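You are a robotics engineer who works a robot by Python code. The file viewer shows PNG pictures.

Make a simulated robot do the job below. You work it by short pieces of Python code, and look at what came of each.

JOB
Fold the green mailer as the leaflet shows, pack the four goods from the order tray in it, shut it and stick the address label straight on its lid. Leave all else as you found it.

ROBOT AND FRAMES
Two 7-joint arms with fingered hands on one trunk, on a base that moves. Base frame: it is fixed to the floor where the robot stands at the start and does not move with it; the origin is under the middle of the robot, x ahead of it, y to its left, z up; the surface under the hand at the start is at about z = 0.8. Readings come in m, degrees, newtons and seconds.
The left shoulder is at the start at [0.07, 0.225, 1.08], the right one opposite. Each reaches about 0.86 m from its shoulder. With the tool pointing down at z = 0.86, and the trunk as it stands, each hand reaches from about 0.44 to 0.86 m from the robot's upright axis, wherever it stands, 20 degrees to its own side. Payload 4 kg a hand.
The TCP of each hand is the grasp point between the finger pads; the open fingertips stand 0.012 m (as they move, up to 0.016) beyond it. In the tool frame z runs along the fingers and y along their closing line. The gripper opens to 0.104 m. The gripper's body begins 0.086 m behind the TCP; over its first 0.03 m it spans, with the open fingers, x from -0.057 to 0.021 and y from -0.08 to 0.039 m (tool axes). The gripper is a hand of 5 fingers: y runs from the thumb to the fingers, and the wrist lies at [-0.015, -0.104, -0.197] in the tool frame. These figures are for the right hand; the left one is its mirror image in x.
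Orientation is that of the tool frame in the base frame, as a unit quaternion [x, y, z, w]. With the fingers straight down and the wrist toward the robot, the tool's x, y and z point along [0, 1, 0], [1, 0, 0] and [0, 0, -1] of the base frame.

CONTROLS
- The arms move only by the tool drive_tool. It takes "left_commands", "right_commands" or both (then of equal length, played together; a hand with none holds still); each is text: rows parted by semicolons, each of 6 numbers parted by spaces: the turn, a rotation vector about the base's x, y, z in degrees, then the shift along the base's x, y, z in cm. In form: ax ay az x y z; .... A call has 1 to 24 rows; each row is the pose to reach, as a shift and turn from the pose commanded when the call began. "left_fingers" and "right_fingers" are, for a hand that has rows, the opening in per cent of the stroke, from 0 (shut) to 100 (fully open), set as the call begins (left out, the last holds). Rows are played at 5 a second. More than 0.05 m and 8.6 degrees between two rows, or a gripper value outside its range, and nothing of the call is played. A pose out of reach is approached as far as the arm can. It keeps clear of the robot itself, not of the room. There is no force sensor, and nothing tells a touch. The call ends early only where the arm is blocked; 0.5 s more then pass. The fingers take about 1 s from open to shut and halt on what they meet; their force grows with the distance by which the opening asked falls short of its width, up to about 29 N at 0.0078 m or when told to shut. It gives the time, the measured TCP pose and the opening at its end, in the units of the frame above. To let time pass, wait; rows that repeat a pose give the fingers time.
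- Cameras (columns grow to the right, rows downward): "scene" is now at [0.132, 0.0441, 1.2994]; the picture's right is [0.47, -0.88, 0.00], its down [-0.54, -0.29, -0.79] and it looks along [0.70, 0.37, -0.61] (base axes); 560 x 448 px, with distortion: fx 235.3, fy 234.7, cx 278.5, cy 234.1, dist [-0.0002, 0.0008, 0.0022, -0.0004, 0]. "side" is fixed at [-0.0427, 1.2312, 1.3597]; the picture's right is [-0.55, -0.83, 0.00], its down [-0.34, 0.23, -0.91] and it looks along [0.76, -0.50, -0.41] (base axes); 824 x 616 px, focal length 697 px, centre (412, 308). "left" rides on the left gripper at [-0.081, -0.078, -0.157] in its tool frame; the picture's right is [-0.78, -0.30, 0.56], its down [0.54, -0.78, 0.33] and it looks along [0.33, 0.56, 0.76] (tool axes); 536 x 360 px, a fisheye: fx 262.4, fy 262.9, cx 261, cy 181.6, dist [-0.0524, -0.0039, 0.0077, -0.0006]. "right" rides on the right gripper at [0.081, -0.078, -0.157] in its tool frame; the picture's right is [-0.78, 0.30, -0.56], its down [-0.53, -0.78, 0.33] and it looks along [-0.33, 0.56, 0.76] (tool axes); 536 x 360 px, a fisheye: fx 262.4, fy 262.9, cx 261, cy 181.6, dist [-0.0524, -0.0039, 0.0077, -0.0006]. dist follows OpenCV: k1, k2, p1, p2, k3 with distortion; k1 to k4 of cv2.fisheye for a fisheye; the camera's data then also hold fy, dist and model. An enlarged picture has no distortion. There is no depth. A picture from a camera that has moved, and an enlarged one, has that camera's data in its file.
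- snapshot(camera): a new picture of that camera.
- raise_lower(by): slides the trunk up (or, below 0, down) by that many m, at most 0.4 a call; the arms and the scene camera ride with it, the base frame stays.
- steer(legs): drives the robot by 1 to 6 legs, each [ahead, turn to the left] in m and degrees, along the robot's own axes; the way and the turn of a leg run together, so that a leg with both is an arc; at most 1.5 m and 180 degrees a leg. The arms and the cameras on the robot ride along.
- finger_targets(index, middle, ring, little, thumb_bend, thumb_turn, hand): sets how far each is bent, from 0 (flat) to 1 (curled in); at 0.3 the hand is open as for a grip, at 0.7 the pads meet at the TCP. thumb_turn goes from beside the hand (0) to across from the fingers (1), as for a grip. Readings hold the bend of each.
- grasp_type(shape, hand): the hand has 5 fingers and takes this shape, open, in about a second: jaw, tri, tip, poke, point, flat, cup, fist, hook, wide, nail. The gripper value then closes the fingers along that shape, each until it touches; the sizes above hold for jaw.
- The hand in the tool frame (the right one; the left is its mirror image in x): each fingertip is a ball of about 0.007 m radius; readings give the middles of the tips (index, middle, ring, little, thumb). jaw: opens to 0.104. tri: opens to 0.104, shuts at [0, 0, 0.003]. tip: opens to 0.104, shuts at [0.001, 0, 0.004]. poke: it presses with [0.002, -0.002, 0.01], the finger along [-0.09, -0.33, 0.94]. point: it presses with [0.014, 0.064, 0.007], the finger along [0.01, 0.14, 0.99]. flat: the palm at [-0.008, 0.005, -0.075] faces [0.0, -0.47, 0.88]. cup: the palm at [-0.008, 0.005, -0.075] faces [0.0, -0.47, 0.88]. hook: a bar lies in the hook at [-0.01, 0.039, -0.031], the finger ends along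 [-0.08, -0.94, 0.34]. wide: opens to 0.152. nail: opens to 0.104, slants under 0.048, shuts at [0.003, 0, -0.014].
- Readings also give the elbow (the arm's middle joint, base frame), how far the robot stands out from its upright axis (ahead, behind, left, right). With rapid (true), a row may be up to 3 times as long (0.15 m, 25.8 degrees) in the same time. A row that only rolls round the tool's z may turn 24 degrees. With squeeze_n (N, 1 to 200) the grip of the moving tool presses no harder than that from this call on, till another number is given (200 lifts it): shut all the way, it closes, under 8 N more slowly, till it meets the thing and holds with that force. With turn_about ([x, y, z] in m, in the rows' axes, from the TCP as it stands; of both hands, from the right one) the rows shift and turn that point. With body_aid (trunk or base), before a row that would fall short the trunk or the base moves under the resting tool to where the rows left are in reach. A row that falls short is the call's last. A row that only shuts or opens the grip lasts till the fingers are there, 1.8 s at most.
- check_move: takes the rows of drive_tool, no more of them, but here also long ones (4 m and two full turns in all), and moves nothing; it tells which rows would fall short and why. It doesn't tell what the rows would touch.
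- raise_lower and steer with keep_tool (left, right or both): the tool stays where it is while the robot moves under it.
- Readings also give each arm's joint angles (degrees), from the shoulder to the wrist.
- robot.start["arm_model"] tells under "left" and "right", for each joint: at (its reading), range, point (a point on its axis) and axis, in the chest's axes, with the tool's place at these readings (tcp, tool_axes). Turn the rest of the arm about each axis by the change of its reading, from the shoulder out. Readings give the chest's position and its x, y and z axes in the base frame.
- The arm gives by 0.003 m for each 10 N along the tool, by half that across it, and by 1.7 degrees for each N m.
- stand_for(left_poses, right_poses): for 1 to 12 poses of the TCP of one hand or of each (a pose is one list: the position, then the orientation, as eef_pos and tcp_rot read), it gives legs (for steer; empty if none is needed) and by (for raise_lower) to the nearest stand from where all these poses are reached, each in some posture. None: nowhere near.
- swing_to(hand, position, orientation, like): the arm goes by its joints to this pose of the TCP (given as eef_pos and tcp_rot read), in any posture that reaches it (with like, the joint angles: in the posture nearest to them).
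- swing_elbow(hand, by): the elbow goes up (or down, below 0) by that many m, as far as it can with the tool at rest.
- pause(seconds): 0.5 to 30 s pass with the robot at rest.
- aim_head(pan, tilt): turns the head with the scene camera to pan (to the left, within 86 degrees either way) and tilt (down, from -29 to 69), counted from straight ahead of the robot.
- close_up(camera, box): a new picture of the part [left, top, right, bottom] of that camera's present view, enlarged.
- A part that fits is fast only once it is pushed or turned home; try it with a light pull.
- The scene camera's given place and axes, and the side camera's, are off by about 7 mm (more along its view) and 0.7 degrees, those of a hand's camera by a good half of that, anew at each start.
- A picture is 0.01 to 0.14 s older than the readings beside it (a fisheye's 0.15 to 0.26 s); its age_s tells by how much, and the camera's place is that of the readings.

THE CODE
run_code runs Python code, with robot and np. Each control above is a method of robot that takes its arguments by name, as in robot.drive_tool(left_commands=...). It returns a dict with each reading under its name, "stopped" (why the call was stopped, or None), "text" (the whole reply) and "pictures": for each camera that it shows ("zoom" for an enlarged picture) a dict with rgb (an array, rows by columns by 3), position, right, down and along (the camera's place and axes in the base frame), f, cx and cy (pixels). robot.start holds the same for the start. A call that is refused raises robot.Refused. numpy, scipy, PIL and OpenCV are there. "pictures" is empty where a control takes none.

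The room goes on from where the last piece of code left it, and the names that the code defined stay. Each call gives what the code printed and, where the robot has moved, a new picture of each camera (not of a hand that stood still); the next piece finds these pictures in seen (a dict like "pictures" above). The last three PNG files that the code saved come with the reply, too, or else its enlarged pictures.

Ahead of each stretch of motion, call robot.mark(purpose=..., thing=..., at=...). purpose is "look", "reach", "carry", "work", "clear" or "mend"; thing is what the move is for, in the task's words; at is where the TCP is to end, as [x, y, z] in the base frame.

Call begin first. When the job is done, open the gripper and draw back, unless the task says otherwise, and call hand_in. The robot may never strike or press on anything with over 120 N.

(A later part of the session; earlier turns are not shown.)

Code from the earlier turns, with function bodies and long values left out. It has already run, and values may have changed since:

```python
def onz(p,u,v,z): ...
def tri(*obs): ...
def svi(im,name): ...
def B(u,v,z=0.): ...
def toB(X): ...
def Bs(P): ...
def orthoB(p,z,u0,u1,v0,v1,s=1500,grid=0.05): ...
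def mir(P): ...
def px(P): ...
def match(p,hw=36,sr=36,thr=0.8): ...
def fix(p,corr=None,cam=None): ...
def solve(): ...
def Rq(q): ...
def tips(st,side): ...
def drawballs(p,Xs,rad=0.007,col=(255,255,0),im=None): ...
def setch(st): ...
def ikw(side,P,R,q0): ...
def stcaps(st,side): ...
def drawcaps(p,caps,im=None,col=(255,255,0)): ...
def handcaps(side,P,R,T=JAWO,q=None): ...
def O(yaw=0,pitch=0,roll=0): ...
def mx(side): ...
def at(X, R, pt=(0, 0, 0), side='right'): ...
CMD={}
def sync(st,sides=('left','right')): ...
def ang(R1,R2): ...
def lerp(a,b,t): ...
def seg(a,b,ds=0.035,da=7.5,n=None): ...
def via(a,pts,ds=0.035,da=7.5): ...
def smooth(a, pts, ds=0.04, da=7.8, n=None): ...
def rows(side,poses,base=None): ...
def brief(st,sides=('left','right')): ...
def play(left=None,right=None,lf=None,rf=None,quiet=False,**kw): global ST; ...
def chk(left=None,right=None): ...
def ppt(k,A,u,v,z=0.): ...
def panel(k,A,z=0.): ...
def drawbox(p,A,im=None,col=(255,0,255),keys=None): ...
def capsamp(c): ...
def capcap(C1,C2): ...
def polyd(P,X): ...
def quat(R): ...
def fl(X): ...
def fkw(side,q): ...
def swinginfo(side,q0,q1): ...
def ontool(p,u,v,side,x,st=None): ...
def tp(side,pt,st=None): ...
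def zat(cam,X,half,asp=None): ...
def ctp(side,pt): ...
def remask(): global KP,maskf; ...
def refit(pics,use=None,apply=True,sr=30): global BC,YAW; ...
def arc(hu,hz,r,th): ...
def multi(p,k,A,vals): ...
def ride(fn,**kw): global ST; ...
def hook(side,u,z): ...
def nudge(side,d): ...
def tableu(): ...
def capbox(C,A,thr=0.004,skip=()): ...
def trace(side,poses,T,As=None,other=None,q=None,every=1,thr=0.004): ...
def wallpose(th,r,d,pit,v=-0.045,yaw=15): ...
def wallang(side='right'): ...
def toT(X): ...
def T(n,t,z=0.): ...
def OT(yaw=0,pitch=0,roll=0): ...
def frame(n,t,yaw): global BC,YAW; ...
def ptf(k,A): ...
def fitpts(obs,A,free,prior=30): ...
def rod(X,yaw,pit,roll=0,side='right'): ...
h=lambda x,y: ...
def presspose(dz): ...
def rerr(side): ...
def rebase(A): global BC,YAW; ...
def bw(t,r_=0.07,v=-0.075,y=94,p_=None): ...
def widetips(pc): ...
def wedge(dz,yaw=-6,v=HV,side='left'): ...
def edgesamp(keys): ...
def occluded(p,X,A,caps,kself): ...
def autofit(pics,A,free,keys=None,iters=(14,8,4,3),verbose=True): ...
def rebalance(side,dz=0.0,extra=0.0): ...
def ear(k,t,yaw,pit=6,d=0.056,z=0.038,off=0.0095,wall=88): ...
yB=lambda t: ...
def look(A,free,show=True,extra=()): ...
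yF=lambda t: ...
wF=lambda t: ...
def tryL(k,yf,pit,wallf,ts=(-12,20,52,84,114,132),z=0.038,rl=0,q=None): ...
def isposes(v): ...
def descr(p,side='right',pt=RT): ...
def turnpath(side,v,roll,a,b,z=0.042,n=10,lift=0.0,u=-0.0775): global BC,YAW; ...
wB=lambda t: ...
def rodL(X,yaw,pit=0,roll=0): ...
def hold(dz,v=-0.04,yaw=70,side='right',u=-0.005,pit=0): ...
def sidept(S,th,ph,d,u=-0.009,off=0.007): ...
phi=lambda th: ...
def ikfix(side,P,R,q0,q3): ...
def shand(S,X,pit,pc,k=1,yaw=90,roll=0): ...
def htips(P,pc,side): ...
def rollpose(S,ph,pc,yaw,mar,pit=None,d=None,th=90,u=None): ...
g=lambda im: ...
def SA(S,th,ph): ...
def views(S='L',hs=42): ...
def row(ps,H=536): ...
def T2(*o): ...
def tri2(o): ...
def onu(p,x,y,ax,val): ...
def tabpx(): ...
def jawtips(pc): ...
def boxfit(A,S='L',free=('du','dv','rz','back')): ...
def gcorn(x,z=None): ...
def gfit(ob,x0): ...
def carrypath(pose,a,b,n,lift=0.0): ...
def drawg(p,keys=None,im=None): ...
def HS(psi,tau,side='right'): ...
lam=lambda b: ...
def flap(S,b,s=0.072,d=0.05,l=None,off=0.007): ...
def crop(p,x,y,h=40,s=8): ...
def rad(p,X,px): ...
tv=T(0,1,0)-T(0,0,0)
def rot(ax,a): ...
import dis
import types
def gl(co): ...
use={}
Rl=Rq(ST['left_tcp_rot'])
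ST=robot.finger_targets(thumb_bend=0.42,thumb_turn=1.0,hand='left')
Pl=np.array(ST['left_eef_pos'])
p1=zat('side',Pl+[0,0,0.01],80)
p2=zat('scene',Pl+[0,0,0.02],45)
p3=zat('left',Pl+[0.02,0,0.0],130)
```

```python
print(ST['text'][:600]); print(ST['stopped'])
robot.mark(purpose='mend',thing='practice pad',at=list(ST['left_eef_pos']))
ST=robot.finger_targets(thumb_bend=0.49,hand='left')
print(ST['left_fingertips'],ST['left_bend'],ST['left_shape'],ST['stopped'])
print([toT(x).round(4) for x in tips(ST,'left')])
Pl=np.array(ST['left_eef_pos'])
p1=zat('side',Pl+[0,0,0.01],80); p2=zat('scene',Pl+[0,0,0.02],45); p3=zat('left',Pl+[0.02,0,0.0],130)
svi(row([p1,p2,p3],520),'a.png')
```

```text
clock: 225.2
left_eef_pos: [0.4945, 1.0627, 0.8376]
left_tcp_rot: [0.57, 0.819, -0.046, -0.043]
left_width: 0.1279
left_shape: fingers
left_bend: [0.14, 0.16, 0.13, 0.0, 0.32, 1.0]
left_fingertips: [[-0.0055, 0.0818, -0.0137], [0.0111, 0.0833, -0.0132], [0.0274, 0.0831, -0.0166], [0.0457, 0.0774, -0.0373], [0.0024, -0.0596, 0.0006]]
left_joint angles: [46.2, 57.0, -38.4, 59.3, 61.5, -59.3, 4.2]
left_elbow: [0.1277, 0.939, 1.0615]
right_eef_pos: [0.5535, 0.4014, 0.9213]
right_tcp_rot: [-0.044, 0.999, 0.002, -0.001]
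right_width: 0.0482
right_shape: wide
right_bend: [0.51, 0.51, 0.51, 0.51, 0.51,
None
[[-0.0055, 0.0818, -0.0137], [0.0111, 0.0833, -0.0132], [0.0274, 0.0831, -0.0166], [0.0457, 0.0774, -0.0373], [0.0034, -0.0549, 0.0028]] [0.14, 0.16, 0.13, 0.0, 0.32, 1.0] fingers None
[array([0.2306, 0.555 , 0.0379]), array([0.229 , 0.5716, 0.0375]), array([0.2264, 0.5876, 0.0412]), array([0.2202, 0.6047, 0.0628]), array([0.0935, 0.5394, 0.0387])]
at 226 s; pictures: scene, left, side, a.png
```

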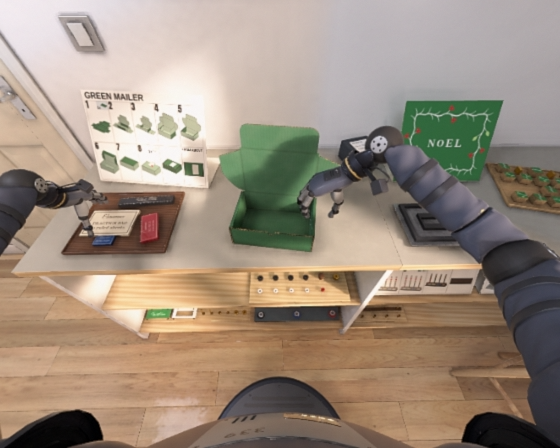

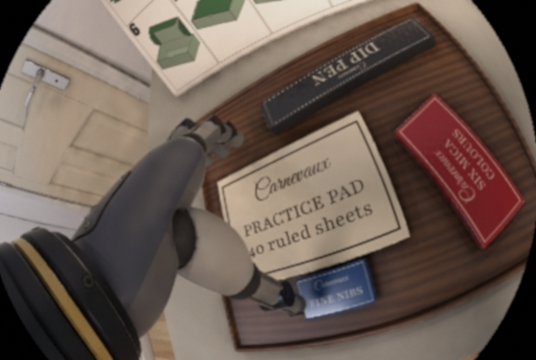

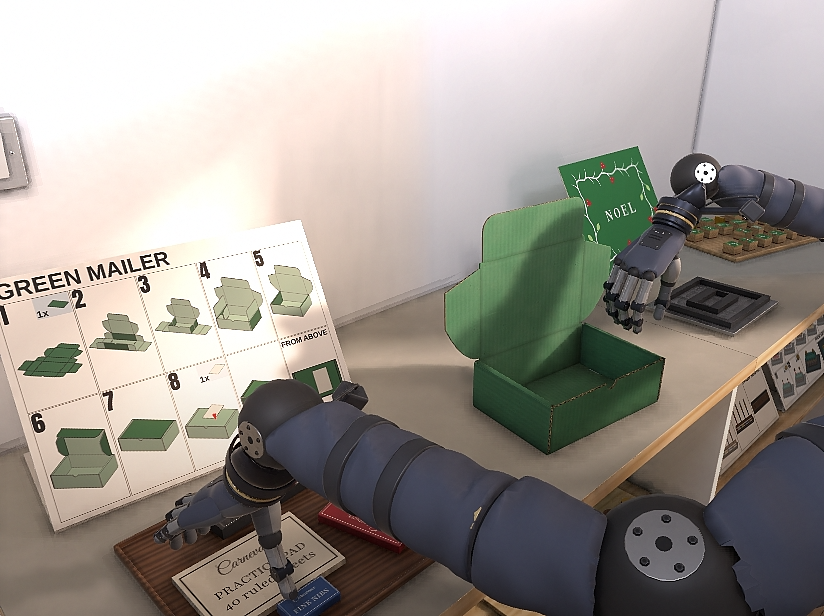

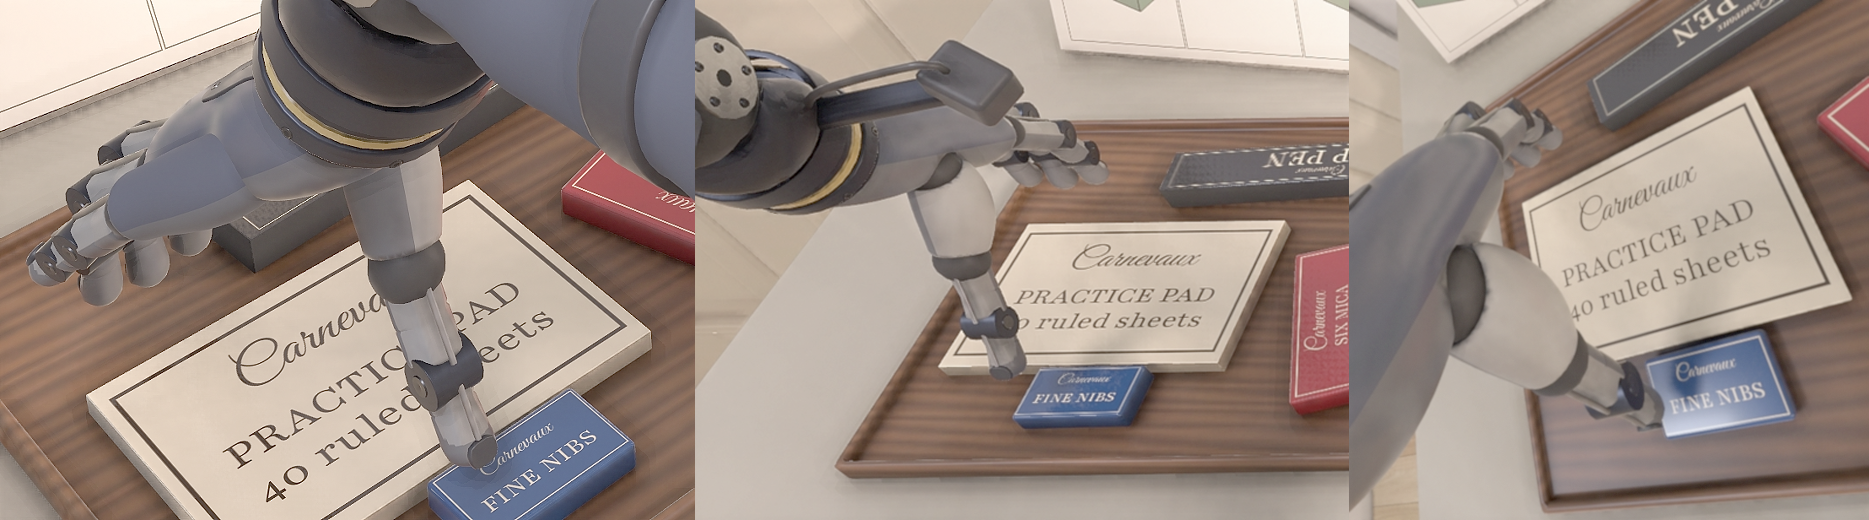

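```python
robot.mark(purpose='mend',thing='practice pad',at=list(ST['left_eef_pos']))
ST=robot.finger_targets(thumb_bend=0.57,hand='left')
print(ST['left_fingertips'],ST['left_bend'],ST['left_shape'],ST['stopped'])
print([toT(x).round(4) for x in tips(ST,'left')])
Pl=np.array(ST['left_eef_pos'])
p1=zat('side',Pl+[0,0,0.01],80); p2=zat('scene',Pl+[0,0,0.02],45); p3=zat('left',Pl+[0.02,0,0.0],130)
svi(p1['rgb'],'a.png');svi(p2['rgb'],'b.png');svi(p3['rgb'],'c.png')
```

```text
[[-0.0055, 0.0818, -0.0137], [0.0111, 0.0833, -0.0132], [0.0274, 0.0831, -0.0166], [0.0457, 0.0774, -0.0373], [0.0025, -0.0477, 0.0035]] [0.14, 0.16, 0.13, 0.0, 0.33, 1.0] fingers None
[array([0.2306, 0.555 , 0.0379]), array([0.229 , 0.5716, 0.0375]), array([0.2264, 0.5876, 0.0412]), array([0.2202, 0.6047, 0.0628]), array([0.1006, 0.5398, 0.0371])]
at 228 s; pictures: scene, left, side, a.png, b.png, c.png
```

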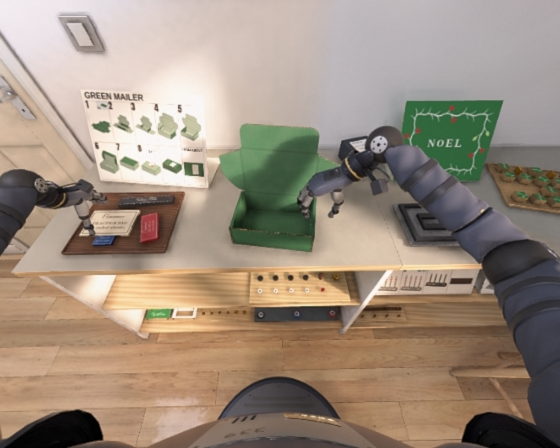

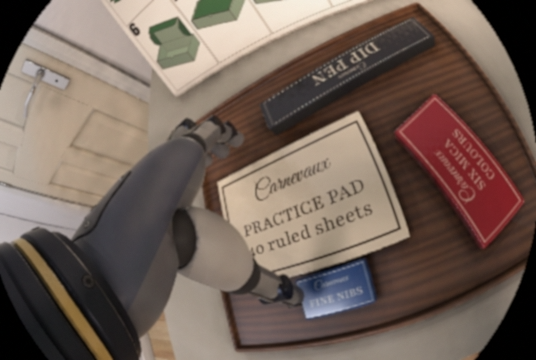

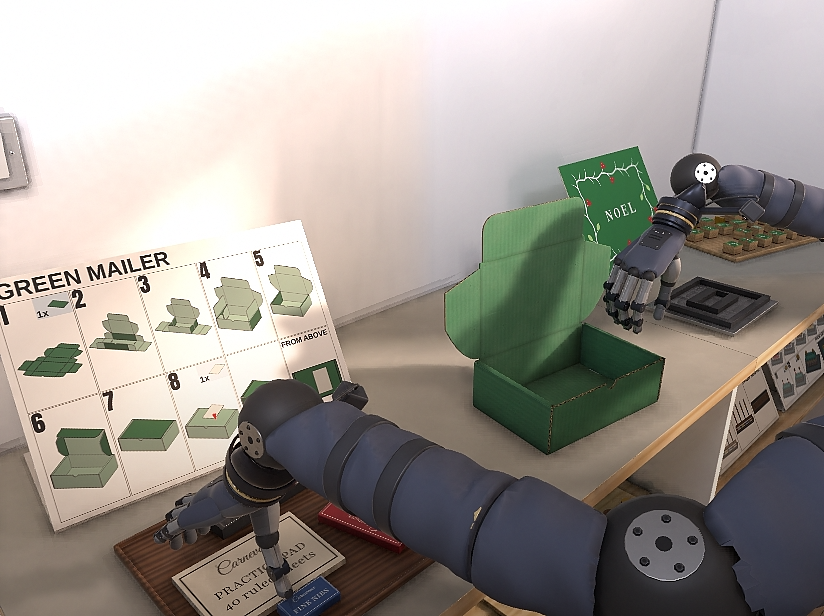

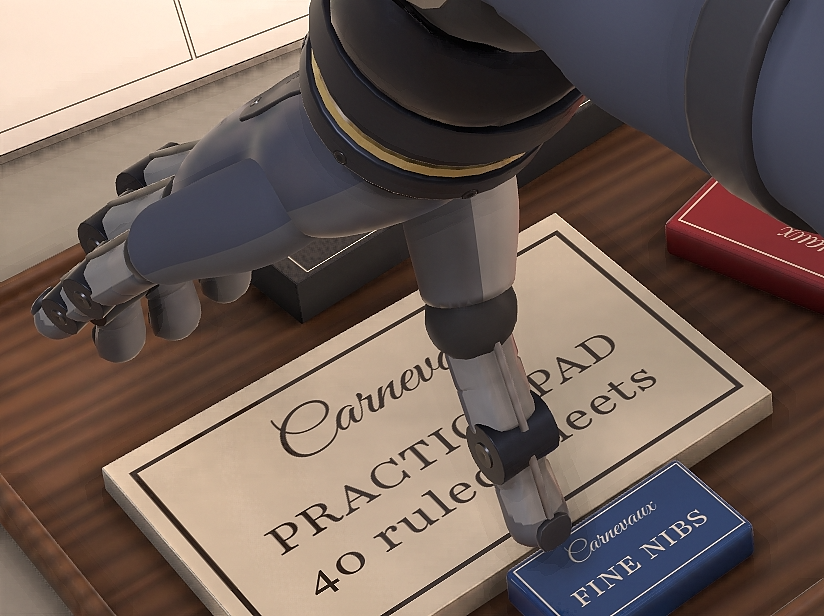

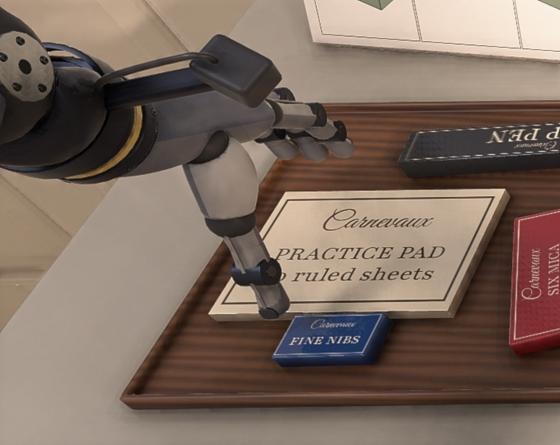

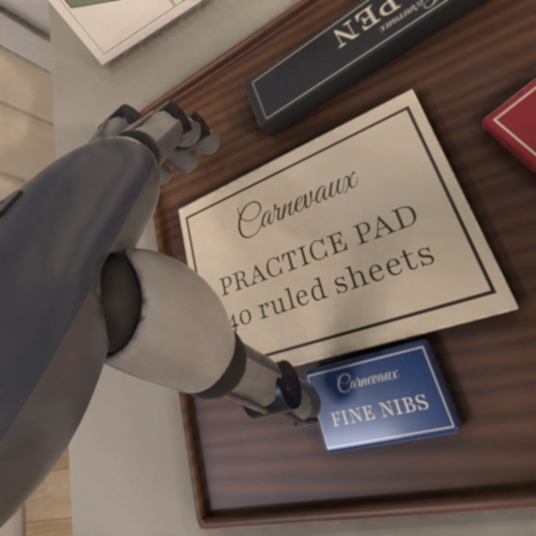

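```python
Rl=Rq(ST['left_tcp_rot'])
for nm,ob in dict(tMCP=[(p1,471,322),(p2,230,224),(p3,222,368)],tIP=[(p1,514,441),(p2,257,273),(p3,275,390)],tTip=[(p1,533,517),(p2,272,303),(p3,302,403)]).items():
    X,e=tri(*ob); print(nm,(Rl.T@(X-Pl)).round(4),toT(X).round(4),e)
q1=zat('side',tips(ST,'left')[1]+[0,0,0.02],30); q2=zat('scene',tips(ST,'left')[1]+[0,0,0.02],20); q3=zat('left',tips(ST,'left')[0]+[0,0,0.02],45)
svi(row([q1,q2,q3],536),'a.png'); print(q1['rgb'].shape,q2['rgb'].shape,q3['rgb'].shape)
```

```text
tMCP [ 0.0017 -0.0368 -0.0489] [0.118  0.5412 0.0877] [0.0021 0.0007 0.0027]
tIP [ 0.0021 -0.0441 -0.0171] [0.1067 0.5402 0.0571] [0.001  0.0008 0.0015]
tTip [ 0.0035 -0.0484  0.0034] [0.0997 0.5407 0.0373] [0.0014 0.001  0.0018]
(616, 824, 3) (445, 560, 3) (536, 536, 3)
at 228 s; pictures: a.png
```

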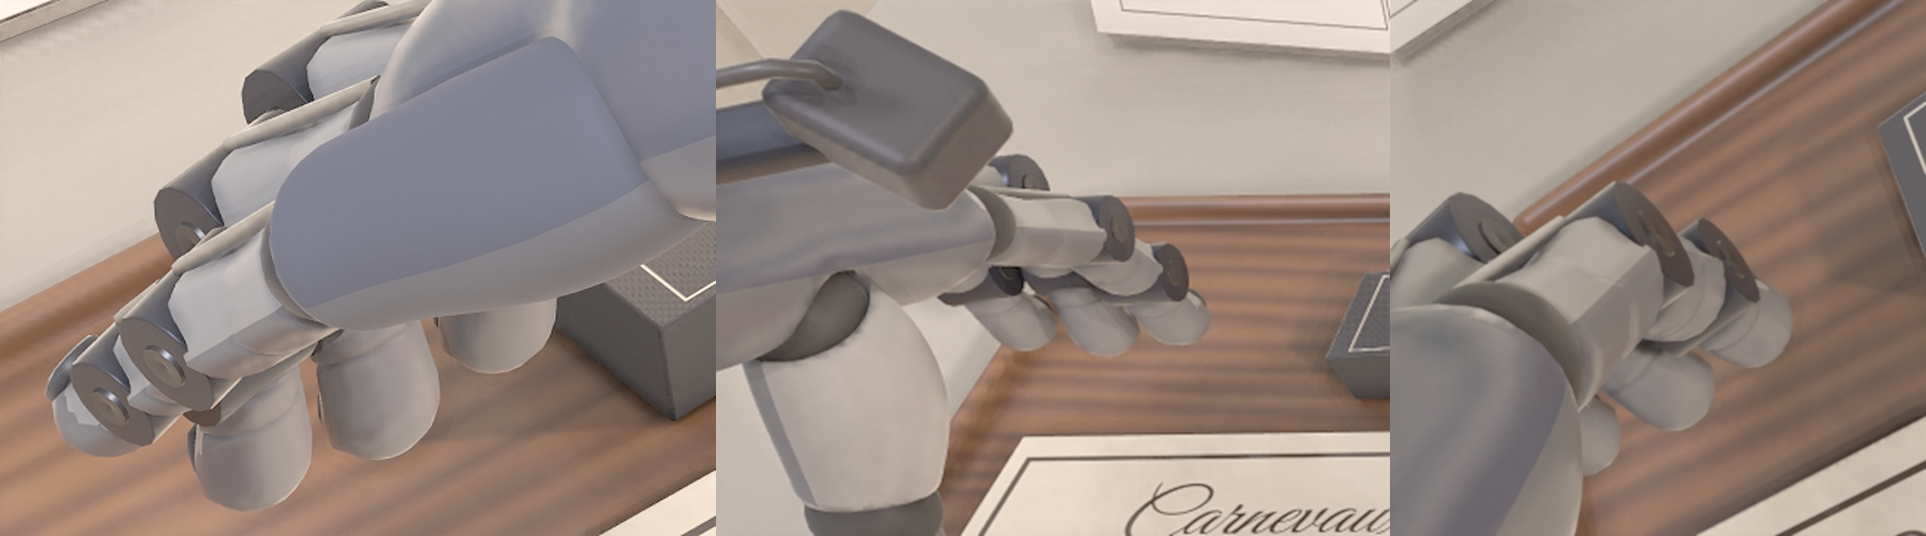

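```python
Rp=rot(tv,8.2)@OT(0,0)
mt=np.array([0.011,0.083,-0.0127]); th_=np.array([0.0025,-0.0477,0.0035])
def padpose(n,t,z): # n,z of middle tip, t of thumb
    return (T(n,t+0.0085,z)-Rp@mt,Rp)
a1=padpose(0.232,0.559,0.030);a2=padpose(0.232,0.559,0.0135);a3=padpose(0.2295,0.530,0.012);a4=padpose(0.2285,0.528,0.009)
Lp=via(CMD['left'],[a1])+seg(a1,a2,n=2)+seg(a2,a3,n=3)+[a4]
for p_ in Lp: print(toT(p_[0]+p_[1]@mt).round(4),toT(p_[0]+p_[1]@th_).round(4))
robot.mark(purpose='reach',thing='practice pad',at=a4[0].tolist())
play(left=Lp)
print(ST['left_fingertips'],[toT(x).round(4) for x in tips(ST,'left')])
Pl=np.array(ST['left_eef_pos'])
p1=zat('side',Pl+[0,0,0.01],80); p2=zat('scene',Pl+[0,0,0.02],45); p3=zat('left',Pl+[0.02,0,0.0],130)
svi(row([p1,p2,p3],520),'a.png')
```

```text
[0.2311 0.5694 0.0334] [0.1006 0.5494 0.0351]
[0.232  0.5675 0.03  ] [0.1003 0.559  0.0326]
[0.232  0.5675 0.0218] [0.1003 0.559  0.0244]
[0.232  0.5675 0.0135] [0.1003 0.559  0.0161]
[0.2312 0.5578 0.013 ] [0.0995 0.5493 0.0156]
[0.2303 0.5482 0.0125] [0.0987 0.5397 0.0151]
[0.2295 0.5385 0.012 ] [0.0978 0.53   0.0146]
[0.2285 0.5365 0.009 ] [0.0968 0.528  0.0116]
left B [-0.0758  0.5184  0.008 ] err mm [-0.4  0.6 -0.3] ang 0.4 w 0.1165 q [ 45  56 -39  57  69 -57  -9] bend [0.14, 0.16, 0.13, 0.0, 0.33, 1.0]
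[[-0.0055, 0.0818, -0.0137], [0.0109, 0.0825, -0.0137], [0.0274, 0.0831, -0.0166], [0.0457, 0.0774, -0.0373], [0.0042, -0.0471, 0.0041]] [array([0.2271, 0.5203, 0.0103]), array([0.2279, 0.5367, 0.0102]), array([0.2289, 0.5533, 0.0129]), array([0.2262, 0.5716, 0.0341]), array([0.097 , 0.5306, 0.0104])]
at 230 s; pictures: scene, left, side, a.png
```

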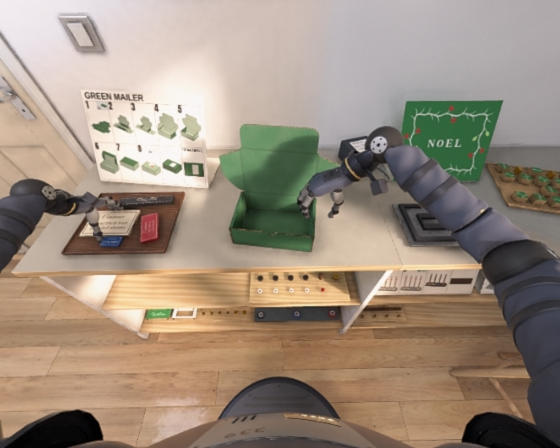

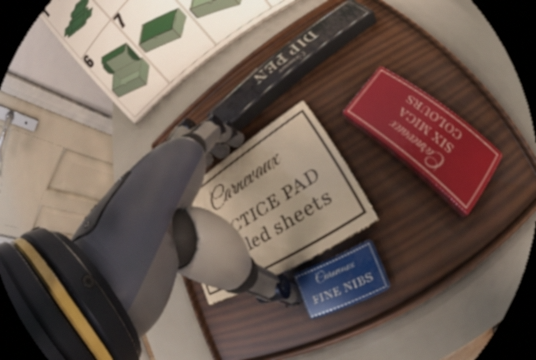

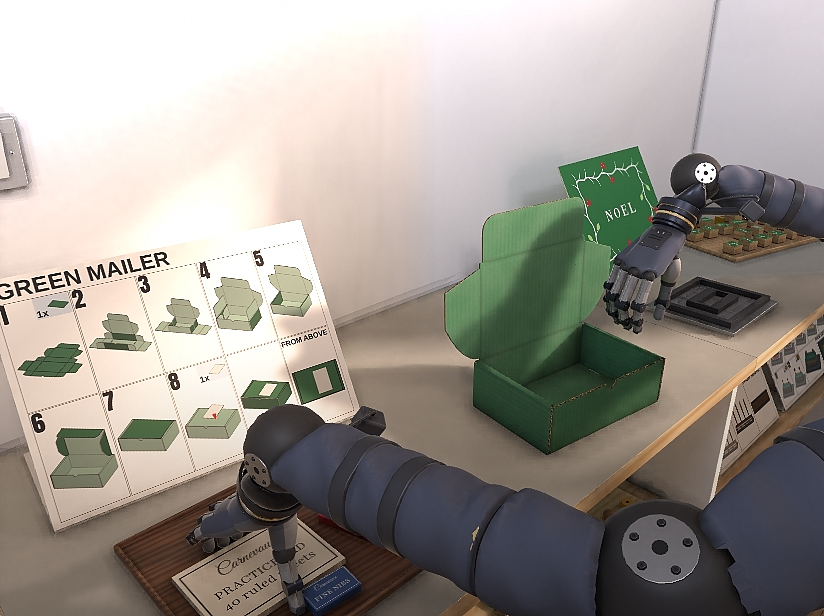

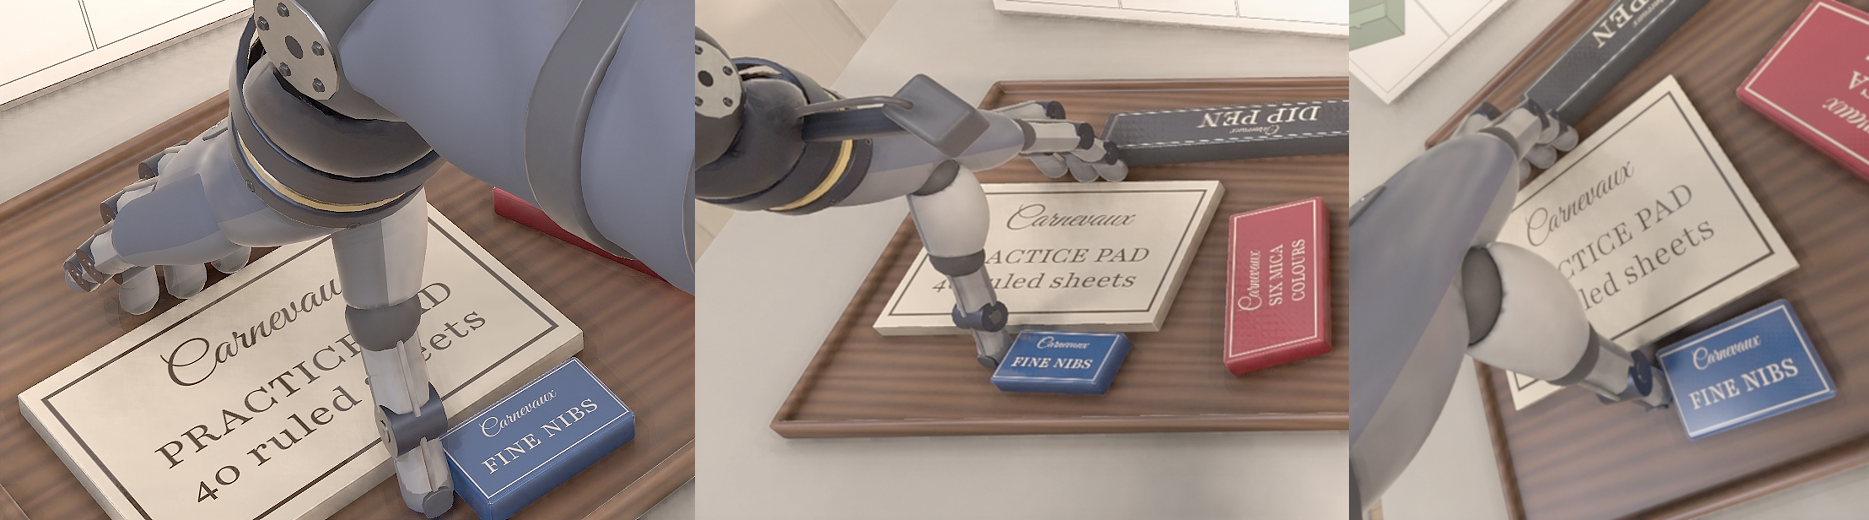

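```python
robot.mark(purpose='reach',thing='practice pad',at=list(ST['left_eef_pos']))
ST=robot.finger_targets(thumb_bend=0.9,hand='left')
brief(ST,('left',))
print(ST['left_fingertips'],[toT(x).round(4) for x in tips(ST,'left')])
Pl=np.array(ST['left_eef_pos'])
p1=zat('side',Pl+[0,0,0.01],80); p2=zat('scene',Pl+[0,0,0.02],45); p3=zat('left',Pl+[0.02,0,0.0],130)
svi(p1['rgb'],'a.png');svi(p2['rgb'],'b.png');svi(p3['rgb'],'c.png')
```

```text
left B [-0.0768  0.5173  0.0127] err mm [-1.3 -0.5  4.4] ang 0.7 w 0.0893 q [ 45  56 -39  58  69 -57  -8] bend [0.14, 0.14, 0.13, 0.0, 0.1, 1.0]
[[-0.0051, 0.0834, -0.014], [0.0113, 0.0851, -0.0149], [0.0285, 0.0841, -0.0166], [0.0457, 0.0774, -0.0373], [-0.0037, -0.0198, 0.0058]] [array([0.2276, 0.5201, 0.0157]), array([0.2294, 0.5365, 0.0163]), array([0.2287, 0.5537, 0.0181]), array([0.2247, 0.5709, 0.0395]), array([0.1227, 0.5215, 0.0095])]
at 231 s; pictures: scene, left, side, a.png, b.png, c.png
```

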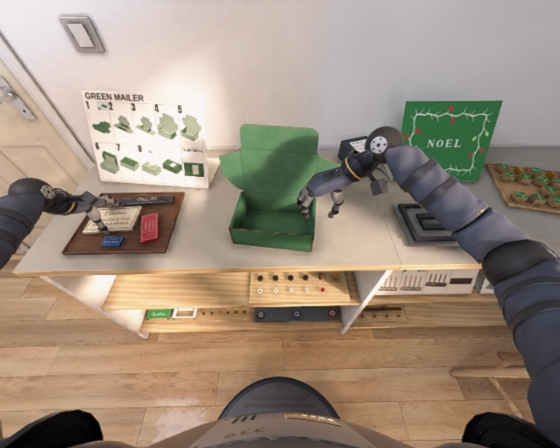

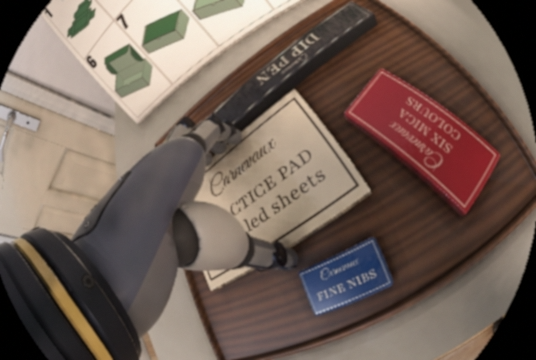

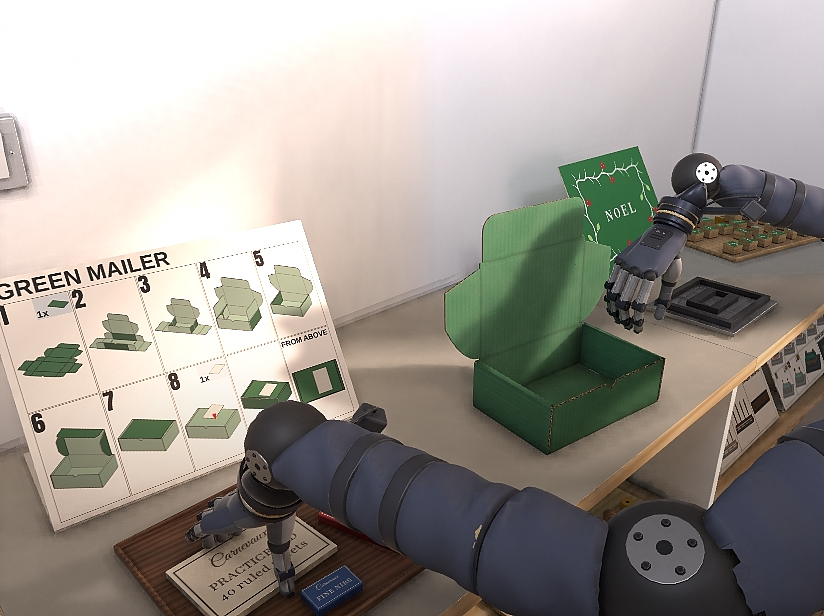

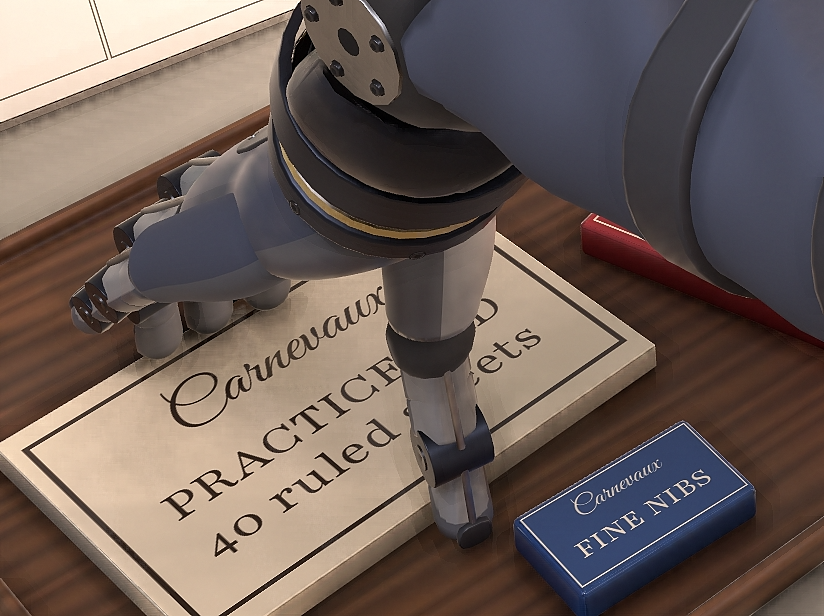

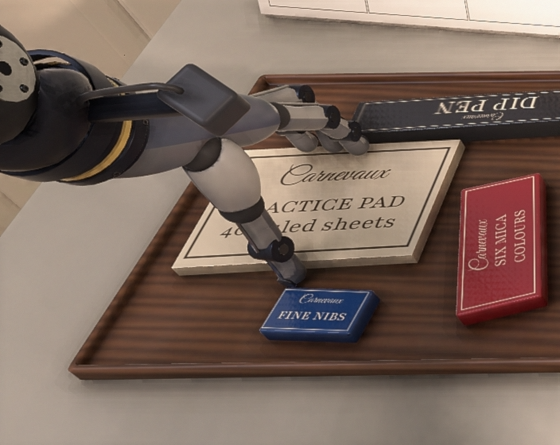

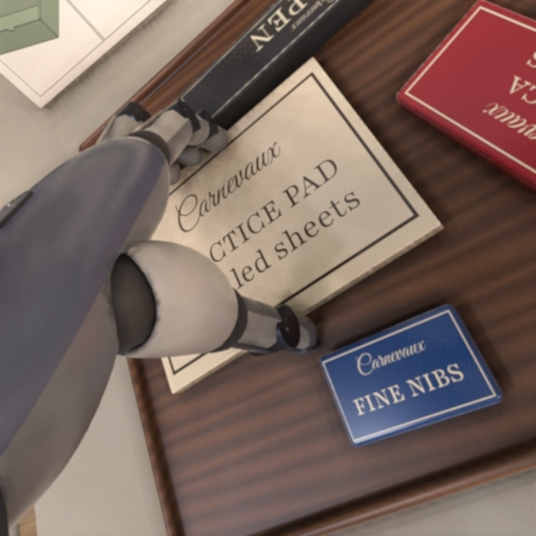

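```python
Pc,Rc=CMD['left']
robot.mark(purpose='mend',thing='practice pad',at=(Pc+[0,0,0.024]).tolist())
play(left=[(Pc+[0,0,0.012],Rc),(Pc+[0,0,0.024],Rc)])
print(ST['left_fingertips'])
ST=robot.finger_targets(thumb_bend=0.45,hand='left')
brief(ST,('left',))
print(ST['left_fingertips'],[toT(x).round(4) for x in tips(ST,'left')])
Pl=np.array(ST['left_eef_pos'])
p1=zat('side',Pl+[0,0,0.0],80); p2=zat('scene',Pl+[0,0,0.0],45); p3=zat('left',Pl+[0.02,0,0.0],130)
svi(p1['rgb'],'a.png');svi(p2['rgb'],'b.png');svi(p3['rgb'],'c.png')
```

```text
left B [-0.0767  0.5179  0.0327] err mm [-1.3  0.1  0.4] ang 0.2 w 0.0885 q [ 46  57 -39  60  68 -60  -7] bend [0.14, 0.14, 0.13, 0.0, 0.33, 1.0]
[[-0.0051, 0.0834, -0.014], [0.0095, 0.0864, -0.015], [0.0285, 0.0841, -0.0166], [0.0457, 0.0774, -0.0373], [-0.0009, -0.0178, 0.0061]]
left B [-0.0763  0.5184  0.0323] err mm [-0.9  0.5  0. ] ang 0.3 w 0.0926 q [ 46  57 -39  60  69 -60  -7] bend [0.14, 0.16, 0.13, 0.0, 0.33, 1.0]
[[-0.0051, 0.0834, -0.014], [0.0088, 0.0839, -0.0124], [0.0285, 0.0841, -0.0166], [0.0457, 0.0774, -0.0373], [-0.0086, -0.0228, 0.0066]] [array([0.2282, 0.5208, 0.0345]), array([0.2285, 0.5347, 0.0328]), array([0.2294, 0.5544, 0.0368]), array([0.2257, 0.5717, 0.0582]), array([0.1202, 0.5176, 0.029 ])]
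at 233 s; pictures: scene, left, side, a.png, b.png, c.png
```

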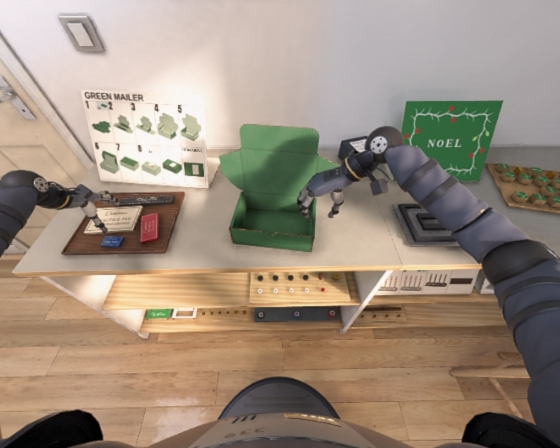

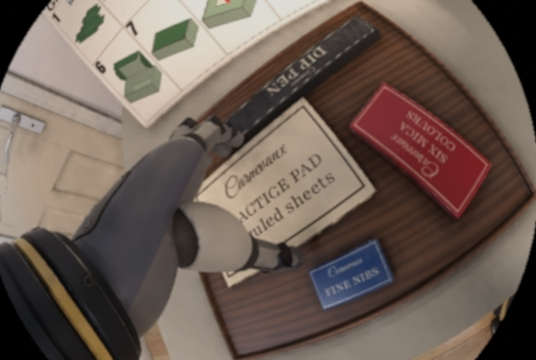

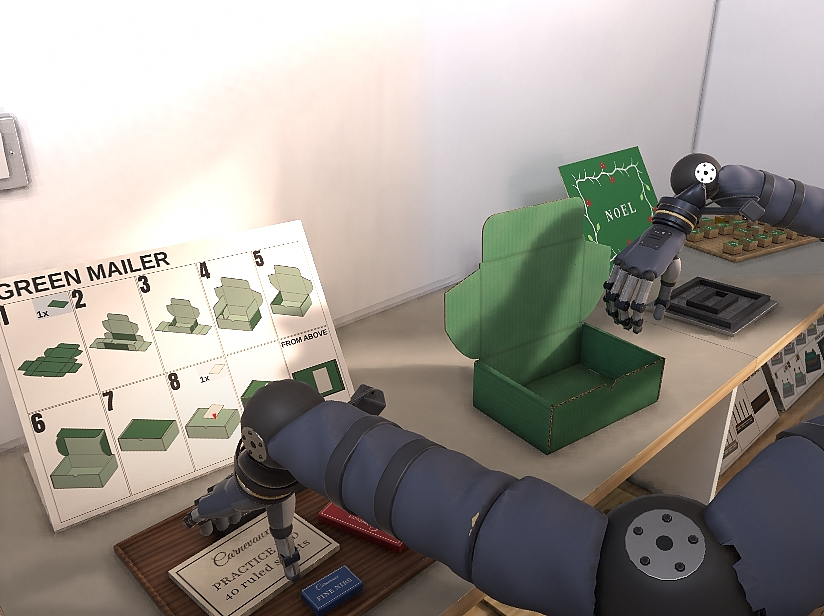

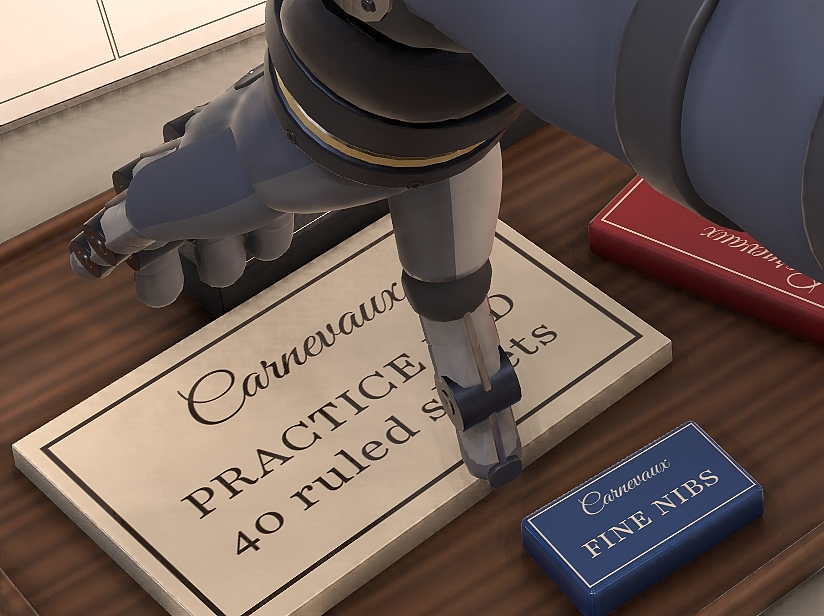

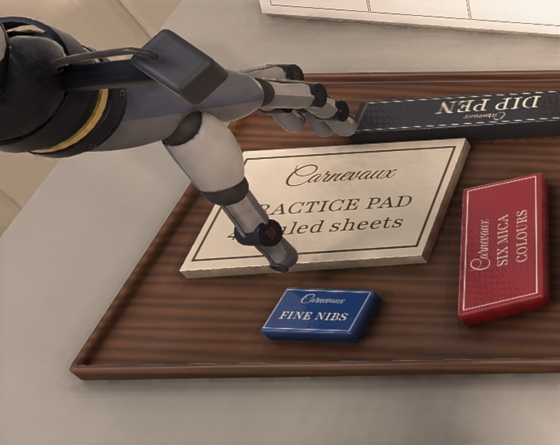

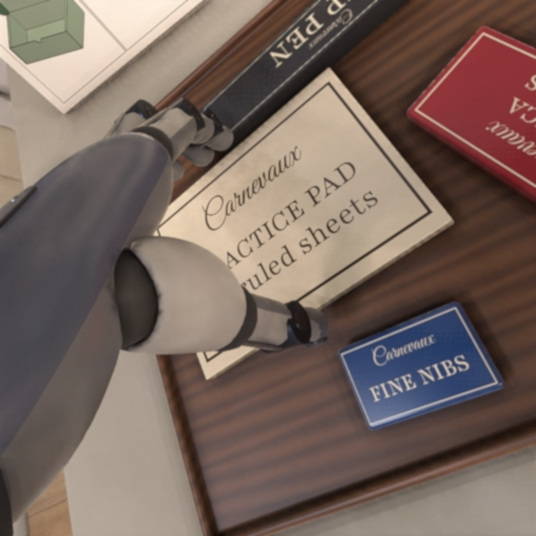

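```python
Pc,Rc=CMD['left']
robot.mark(purpose='mend',thing='practice pad',at=(Pc+[0,0,0.004]).tolist())
play(left=[(Pc+[0,0,0.004],Rc)]*2,lf=46)
print(ST['left_shape'],ST['left_fingertips'])
ST=robot.finger_targets(index=0.15,middle=0.15,ring=0.15,little=0.15,hand='left')
brief(ST,('left',))
print(ST['left_fingertips'],[toT(x).round(4) for x in tips(ST,'left')])
Pl=np.array(ST['left_eef_pos'])
p1=zat('side',Pl+[0,0,0.01],80); p2=zat('scene',Pl+[0,0,0.01],45); p3=zat('left',Pl+[0.02,0,0.0],130)
svi(p1['rgb'],'a.png');svi(p2['rgb'],'b.png');svi(p3['rgb'],'c.png')
```

```text
left B [-0.076   0.5186  0.0362] err mm [-0.6  0.7 -0.1] ang 0.4 w 0.1058 q [ 46  57 -39  60  68 -60  -7] bend [0.3, 0.3, 0.3, 0.29, 0.33, 1.0]
wide [[-0.0053, 0.0587, 0.0034], [0.0113, 0.0592, 0.0037], [0.0277, 0.0588, -0.0001], [0.043, 0.0582, -0.0208], [-0.0002, -0.0581, 0.0015]]
left B [-0.076   0.5185  0.0361] err mm [-0.6  0.6 -0.2] ang 0.3 w 0.1114 q [ 46  57 -39  60  68 -60  -7] bend [0.16, 0.18, 0.17, 0.22, 0.33, 0.99]
[[-0.0078, 0.0764, -0.0053], [0.0114, 0.0789, -0.0019], [0.0302, 0.0783, -0.0077], [0.0468, 0.0629, -0.0225], [0.0001, -0.0482, 0.0029]] [array([0.2204, 0.5182, 0.0306]), array([0.2224, 0.5374, 0.0269]), array([0.2227, 0.5562, 0.0326]), array([0.2096, 0.5729, 0.0494]), array([0.0959, 0.5265, 0.04  ])]
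at 235 s; pictures: scene, left, side, a.png, b.png, c.png
```

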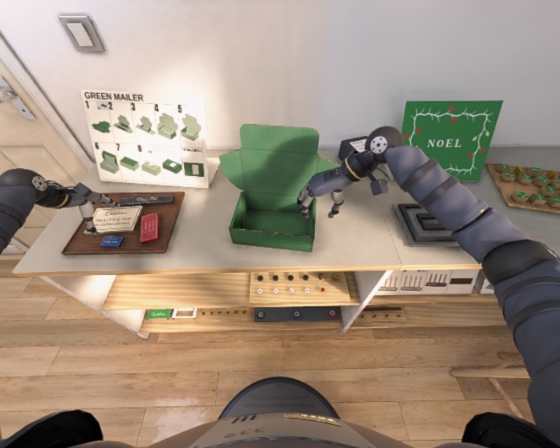

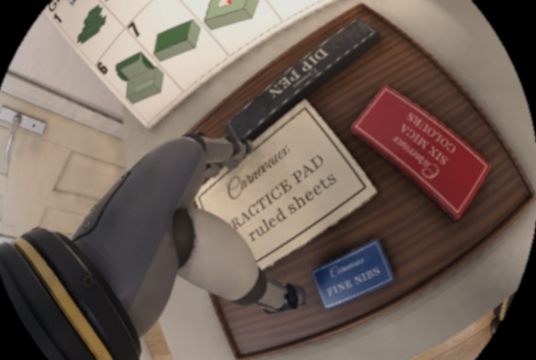

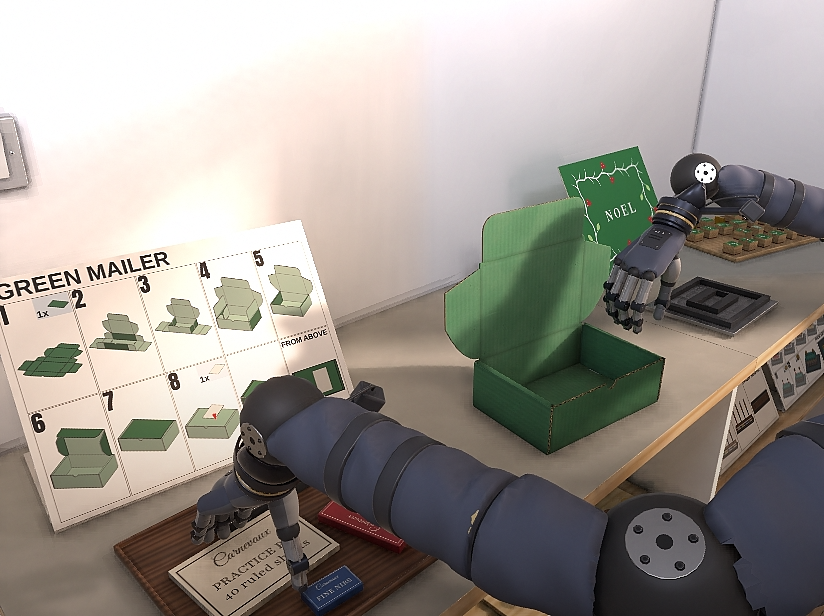

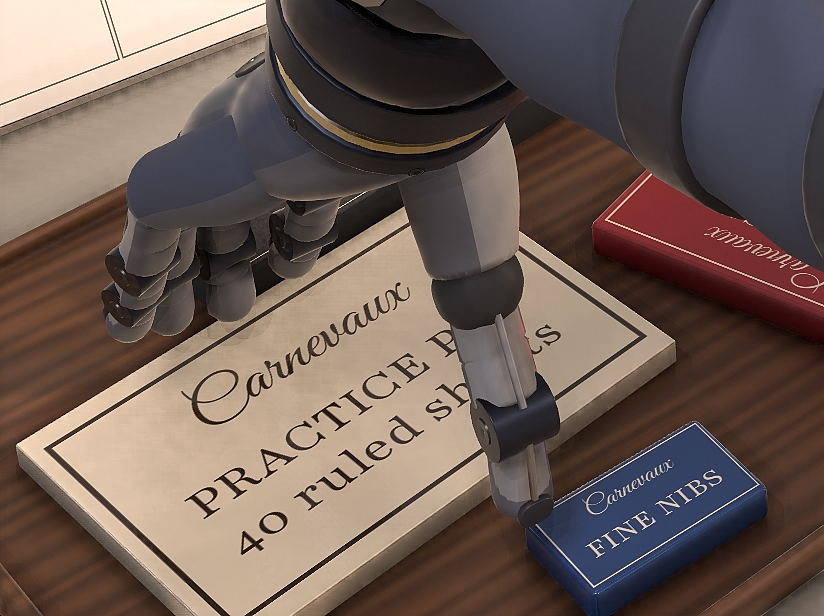

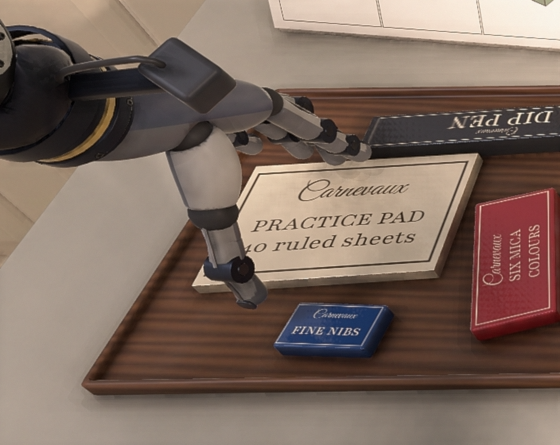

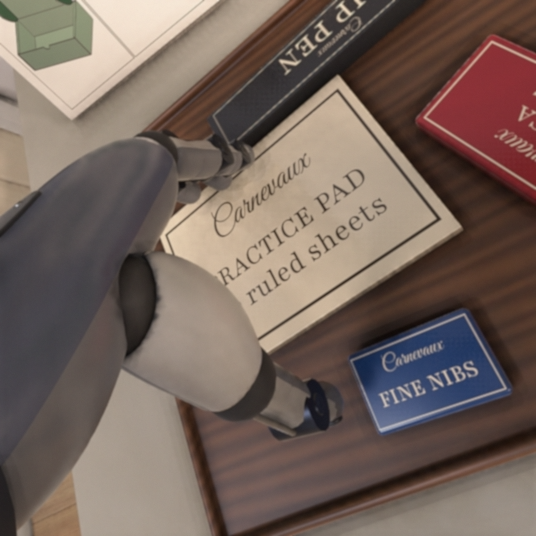

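```python
Rl=Rq(ST['left_tcp_rot'])
for nm,ob in dict(tMCP=[(p1,478,288),(p2,213,213),(p3,247,388)],tIP=[(p1,516,418),(p2,229,270),(p3,302,409)],tTip=[(p1,520,492),(p2,250,291),(p3,323,402)]).items():
    X,e=tri(*ob); print(nm,(Rl.T@(X-Pl)).round(4),toT(X).round(4),e)
tp_=tips(ST,'left')
q1=zat('side',tp_[1]+[0,0,0.02],30); q2=zat('scene',tp_[0]+[0,0,0.02],16); q3=zat('left',tp_[0]+[0,0,0.02],45)
svi(g(q1['rgb']),'a.png');svi(g(q2['rgb']),'b.png');svi(g(q3['rgb']),'c.png')
for nm,ob in dict(NR=[(p1,675,340),(p2,437,271),(p3,462,229)],FR=[(p2,479,153),(p3,339,76)],FL=[(p1,16,446),(p2,250,165)],NL=[(p2,191,286)],penL=[(p2,371,116),(p3,210,117)]).items():
    if len(ob)>1: X,e=tri(*ob); print(nm,toT(X).round(4),e)
    print('   ',[toT(onz(*o_,0.813)).round(4) for o_ in ob])
```

```text
tMCP [-0.0038 -0.0438 -0.0522] [0.108  0.5227 0.094 ] [0.0027 0.0026 0.004 ]
tIP [-0.0014 -0.0527 -0.0189] [0.0945 0.5251 0.0623] [0.0014 0.0003 0.0016]
tTip [ 0.0002 -0.0499  0.0026] [0.0943 0.5265 0.0405] [0.0012 0.0018 0.0017]
NR [0.134  0.4459 0.0105] [0.0014 0.0012 0.0019]
    [array([0.1358, 0.446 , 0.01  ]), array([0.1351, 0.4453, 0.01  ]), array([0.1321, 0.446 , 0.01  ])]
FR [0.2382 0.4528 0.0114] [0.0007 0.0007]
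    [array([0.2406, 0.4541, 0.01  ]), array([0.2384, 0.453 , 0.01  ])]
FL [0.2269 0.6026 0.014 ] [0.0007 0.0007]
    [array([0.23  , 0.6013, 0.01  ]), array([0.2318, 0.6074, 0.01  ])]
    [array([0.1257, 0.5959, 0.01  ])]
penL [0.2617 0.5282 0.0261] [0.0001 0.0001]
    [array([0.2792, 0.5435, 0.01  ]), array([0.2769, 0.5354, 0.01  ])]
at 235 s; pictures: a.png, b.png, c.png
```

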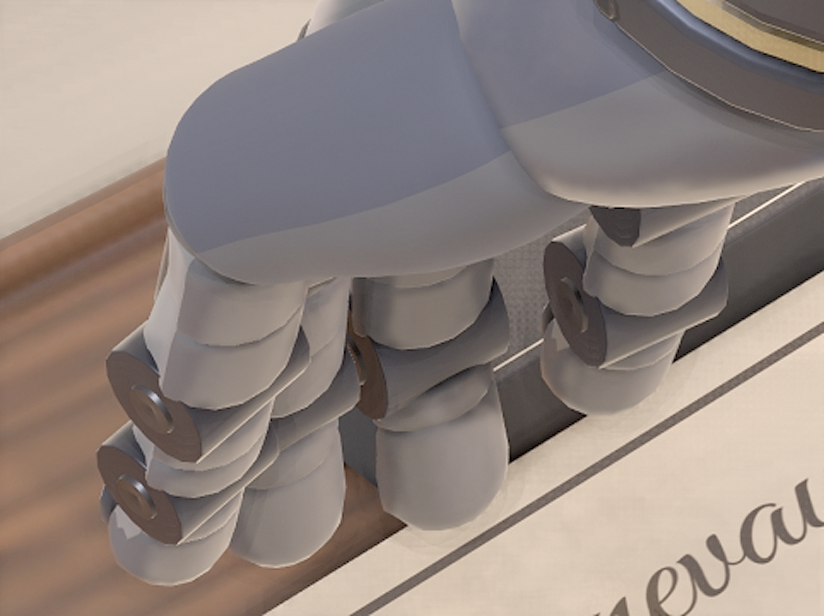

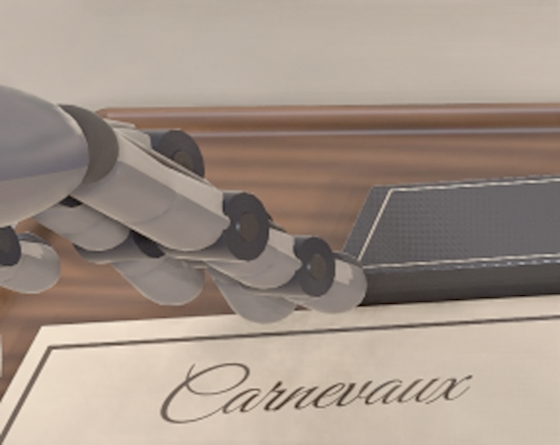

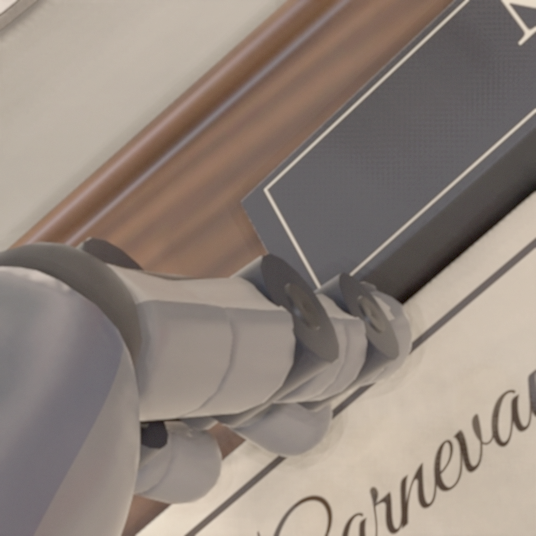

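```python
for nm,ob in dict(PIP=[(q2,249,226),(q3,303,308)],DIP=[(q2,317,267),(q3,368,314)],tip=[(q1,606,352),(q2,337,283),(q3,368,340)],DIPl=[(q1,572,303)]).items():
    if len(ob)>1:
        X,e=tri(*ob); print(nm,(Rl.T@(X-Pl)).round(4),toT(X).round(4),e)
print(np.round(ontool(q1,572,303,'left',0.0005),4),np.round(ontool(q1,606,352,'left',-0.0078),4))
print(np.round(ontool(q1,352,362,'left',0.0195),4),np.round(ontool(q1,441,468,'left',0.0114),4))
for nm,ob in dict(penFL=[(q2,373,186),(q3,241,203)]).items():
    X,e=tri(*ob); print(nm,toT(X).round(4),e)
```

```text
PIP [-0.0174  0.053  -0.04  ] [0.2021 0.5087 0.0683] [0.0009 0.0009]
DIP [-0.0159  0.0666 -0.0186] [0.2125 0.5102 0.0452] [0.0008 0.0008]
tip [-0.0085  0.0771 -0.0054] [0.2211 0.5175 0.0306] [0.0005 0.0017 0.0021]
[ 0.0005  0.0627 -0.0234] [-0.0078  0.0758 -0.0068]
[ 0.0195  0.0764 -0.0207] [ 0.0114  0.0793 -0.0015]
penFL [0.2723 0.5358 0.0156] [0.0002 0.0002]
at 235 s; pictures: none, as the robot has not moved
```

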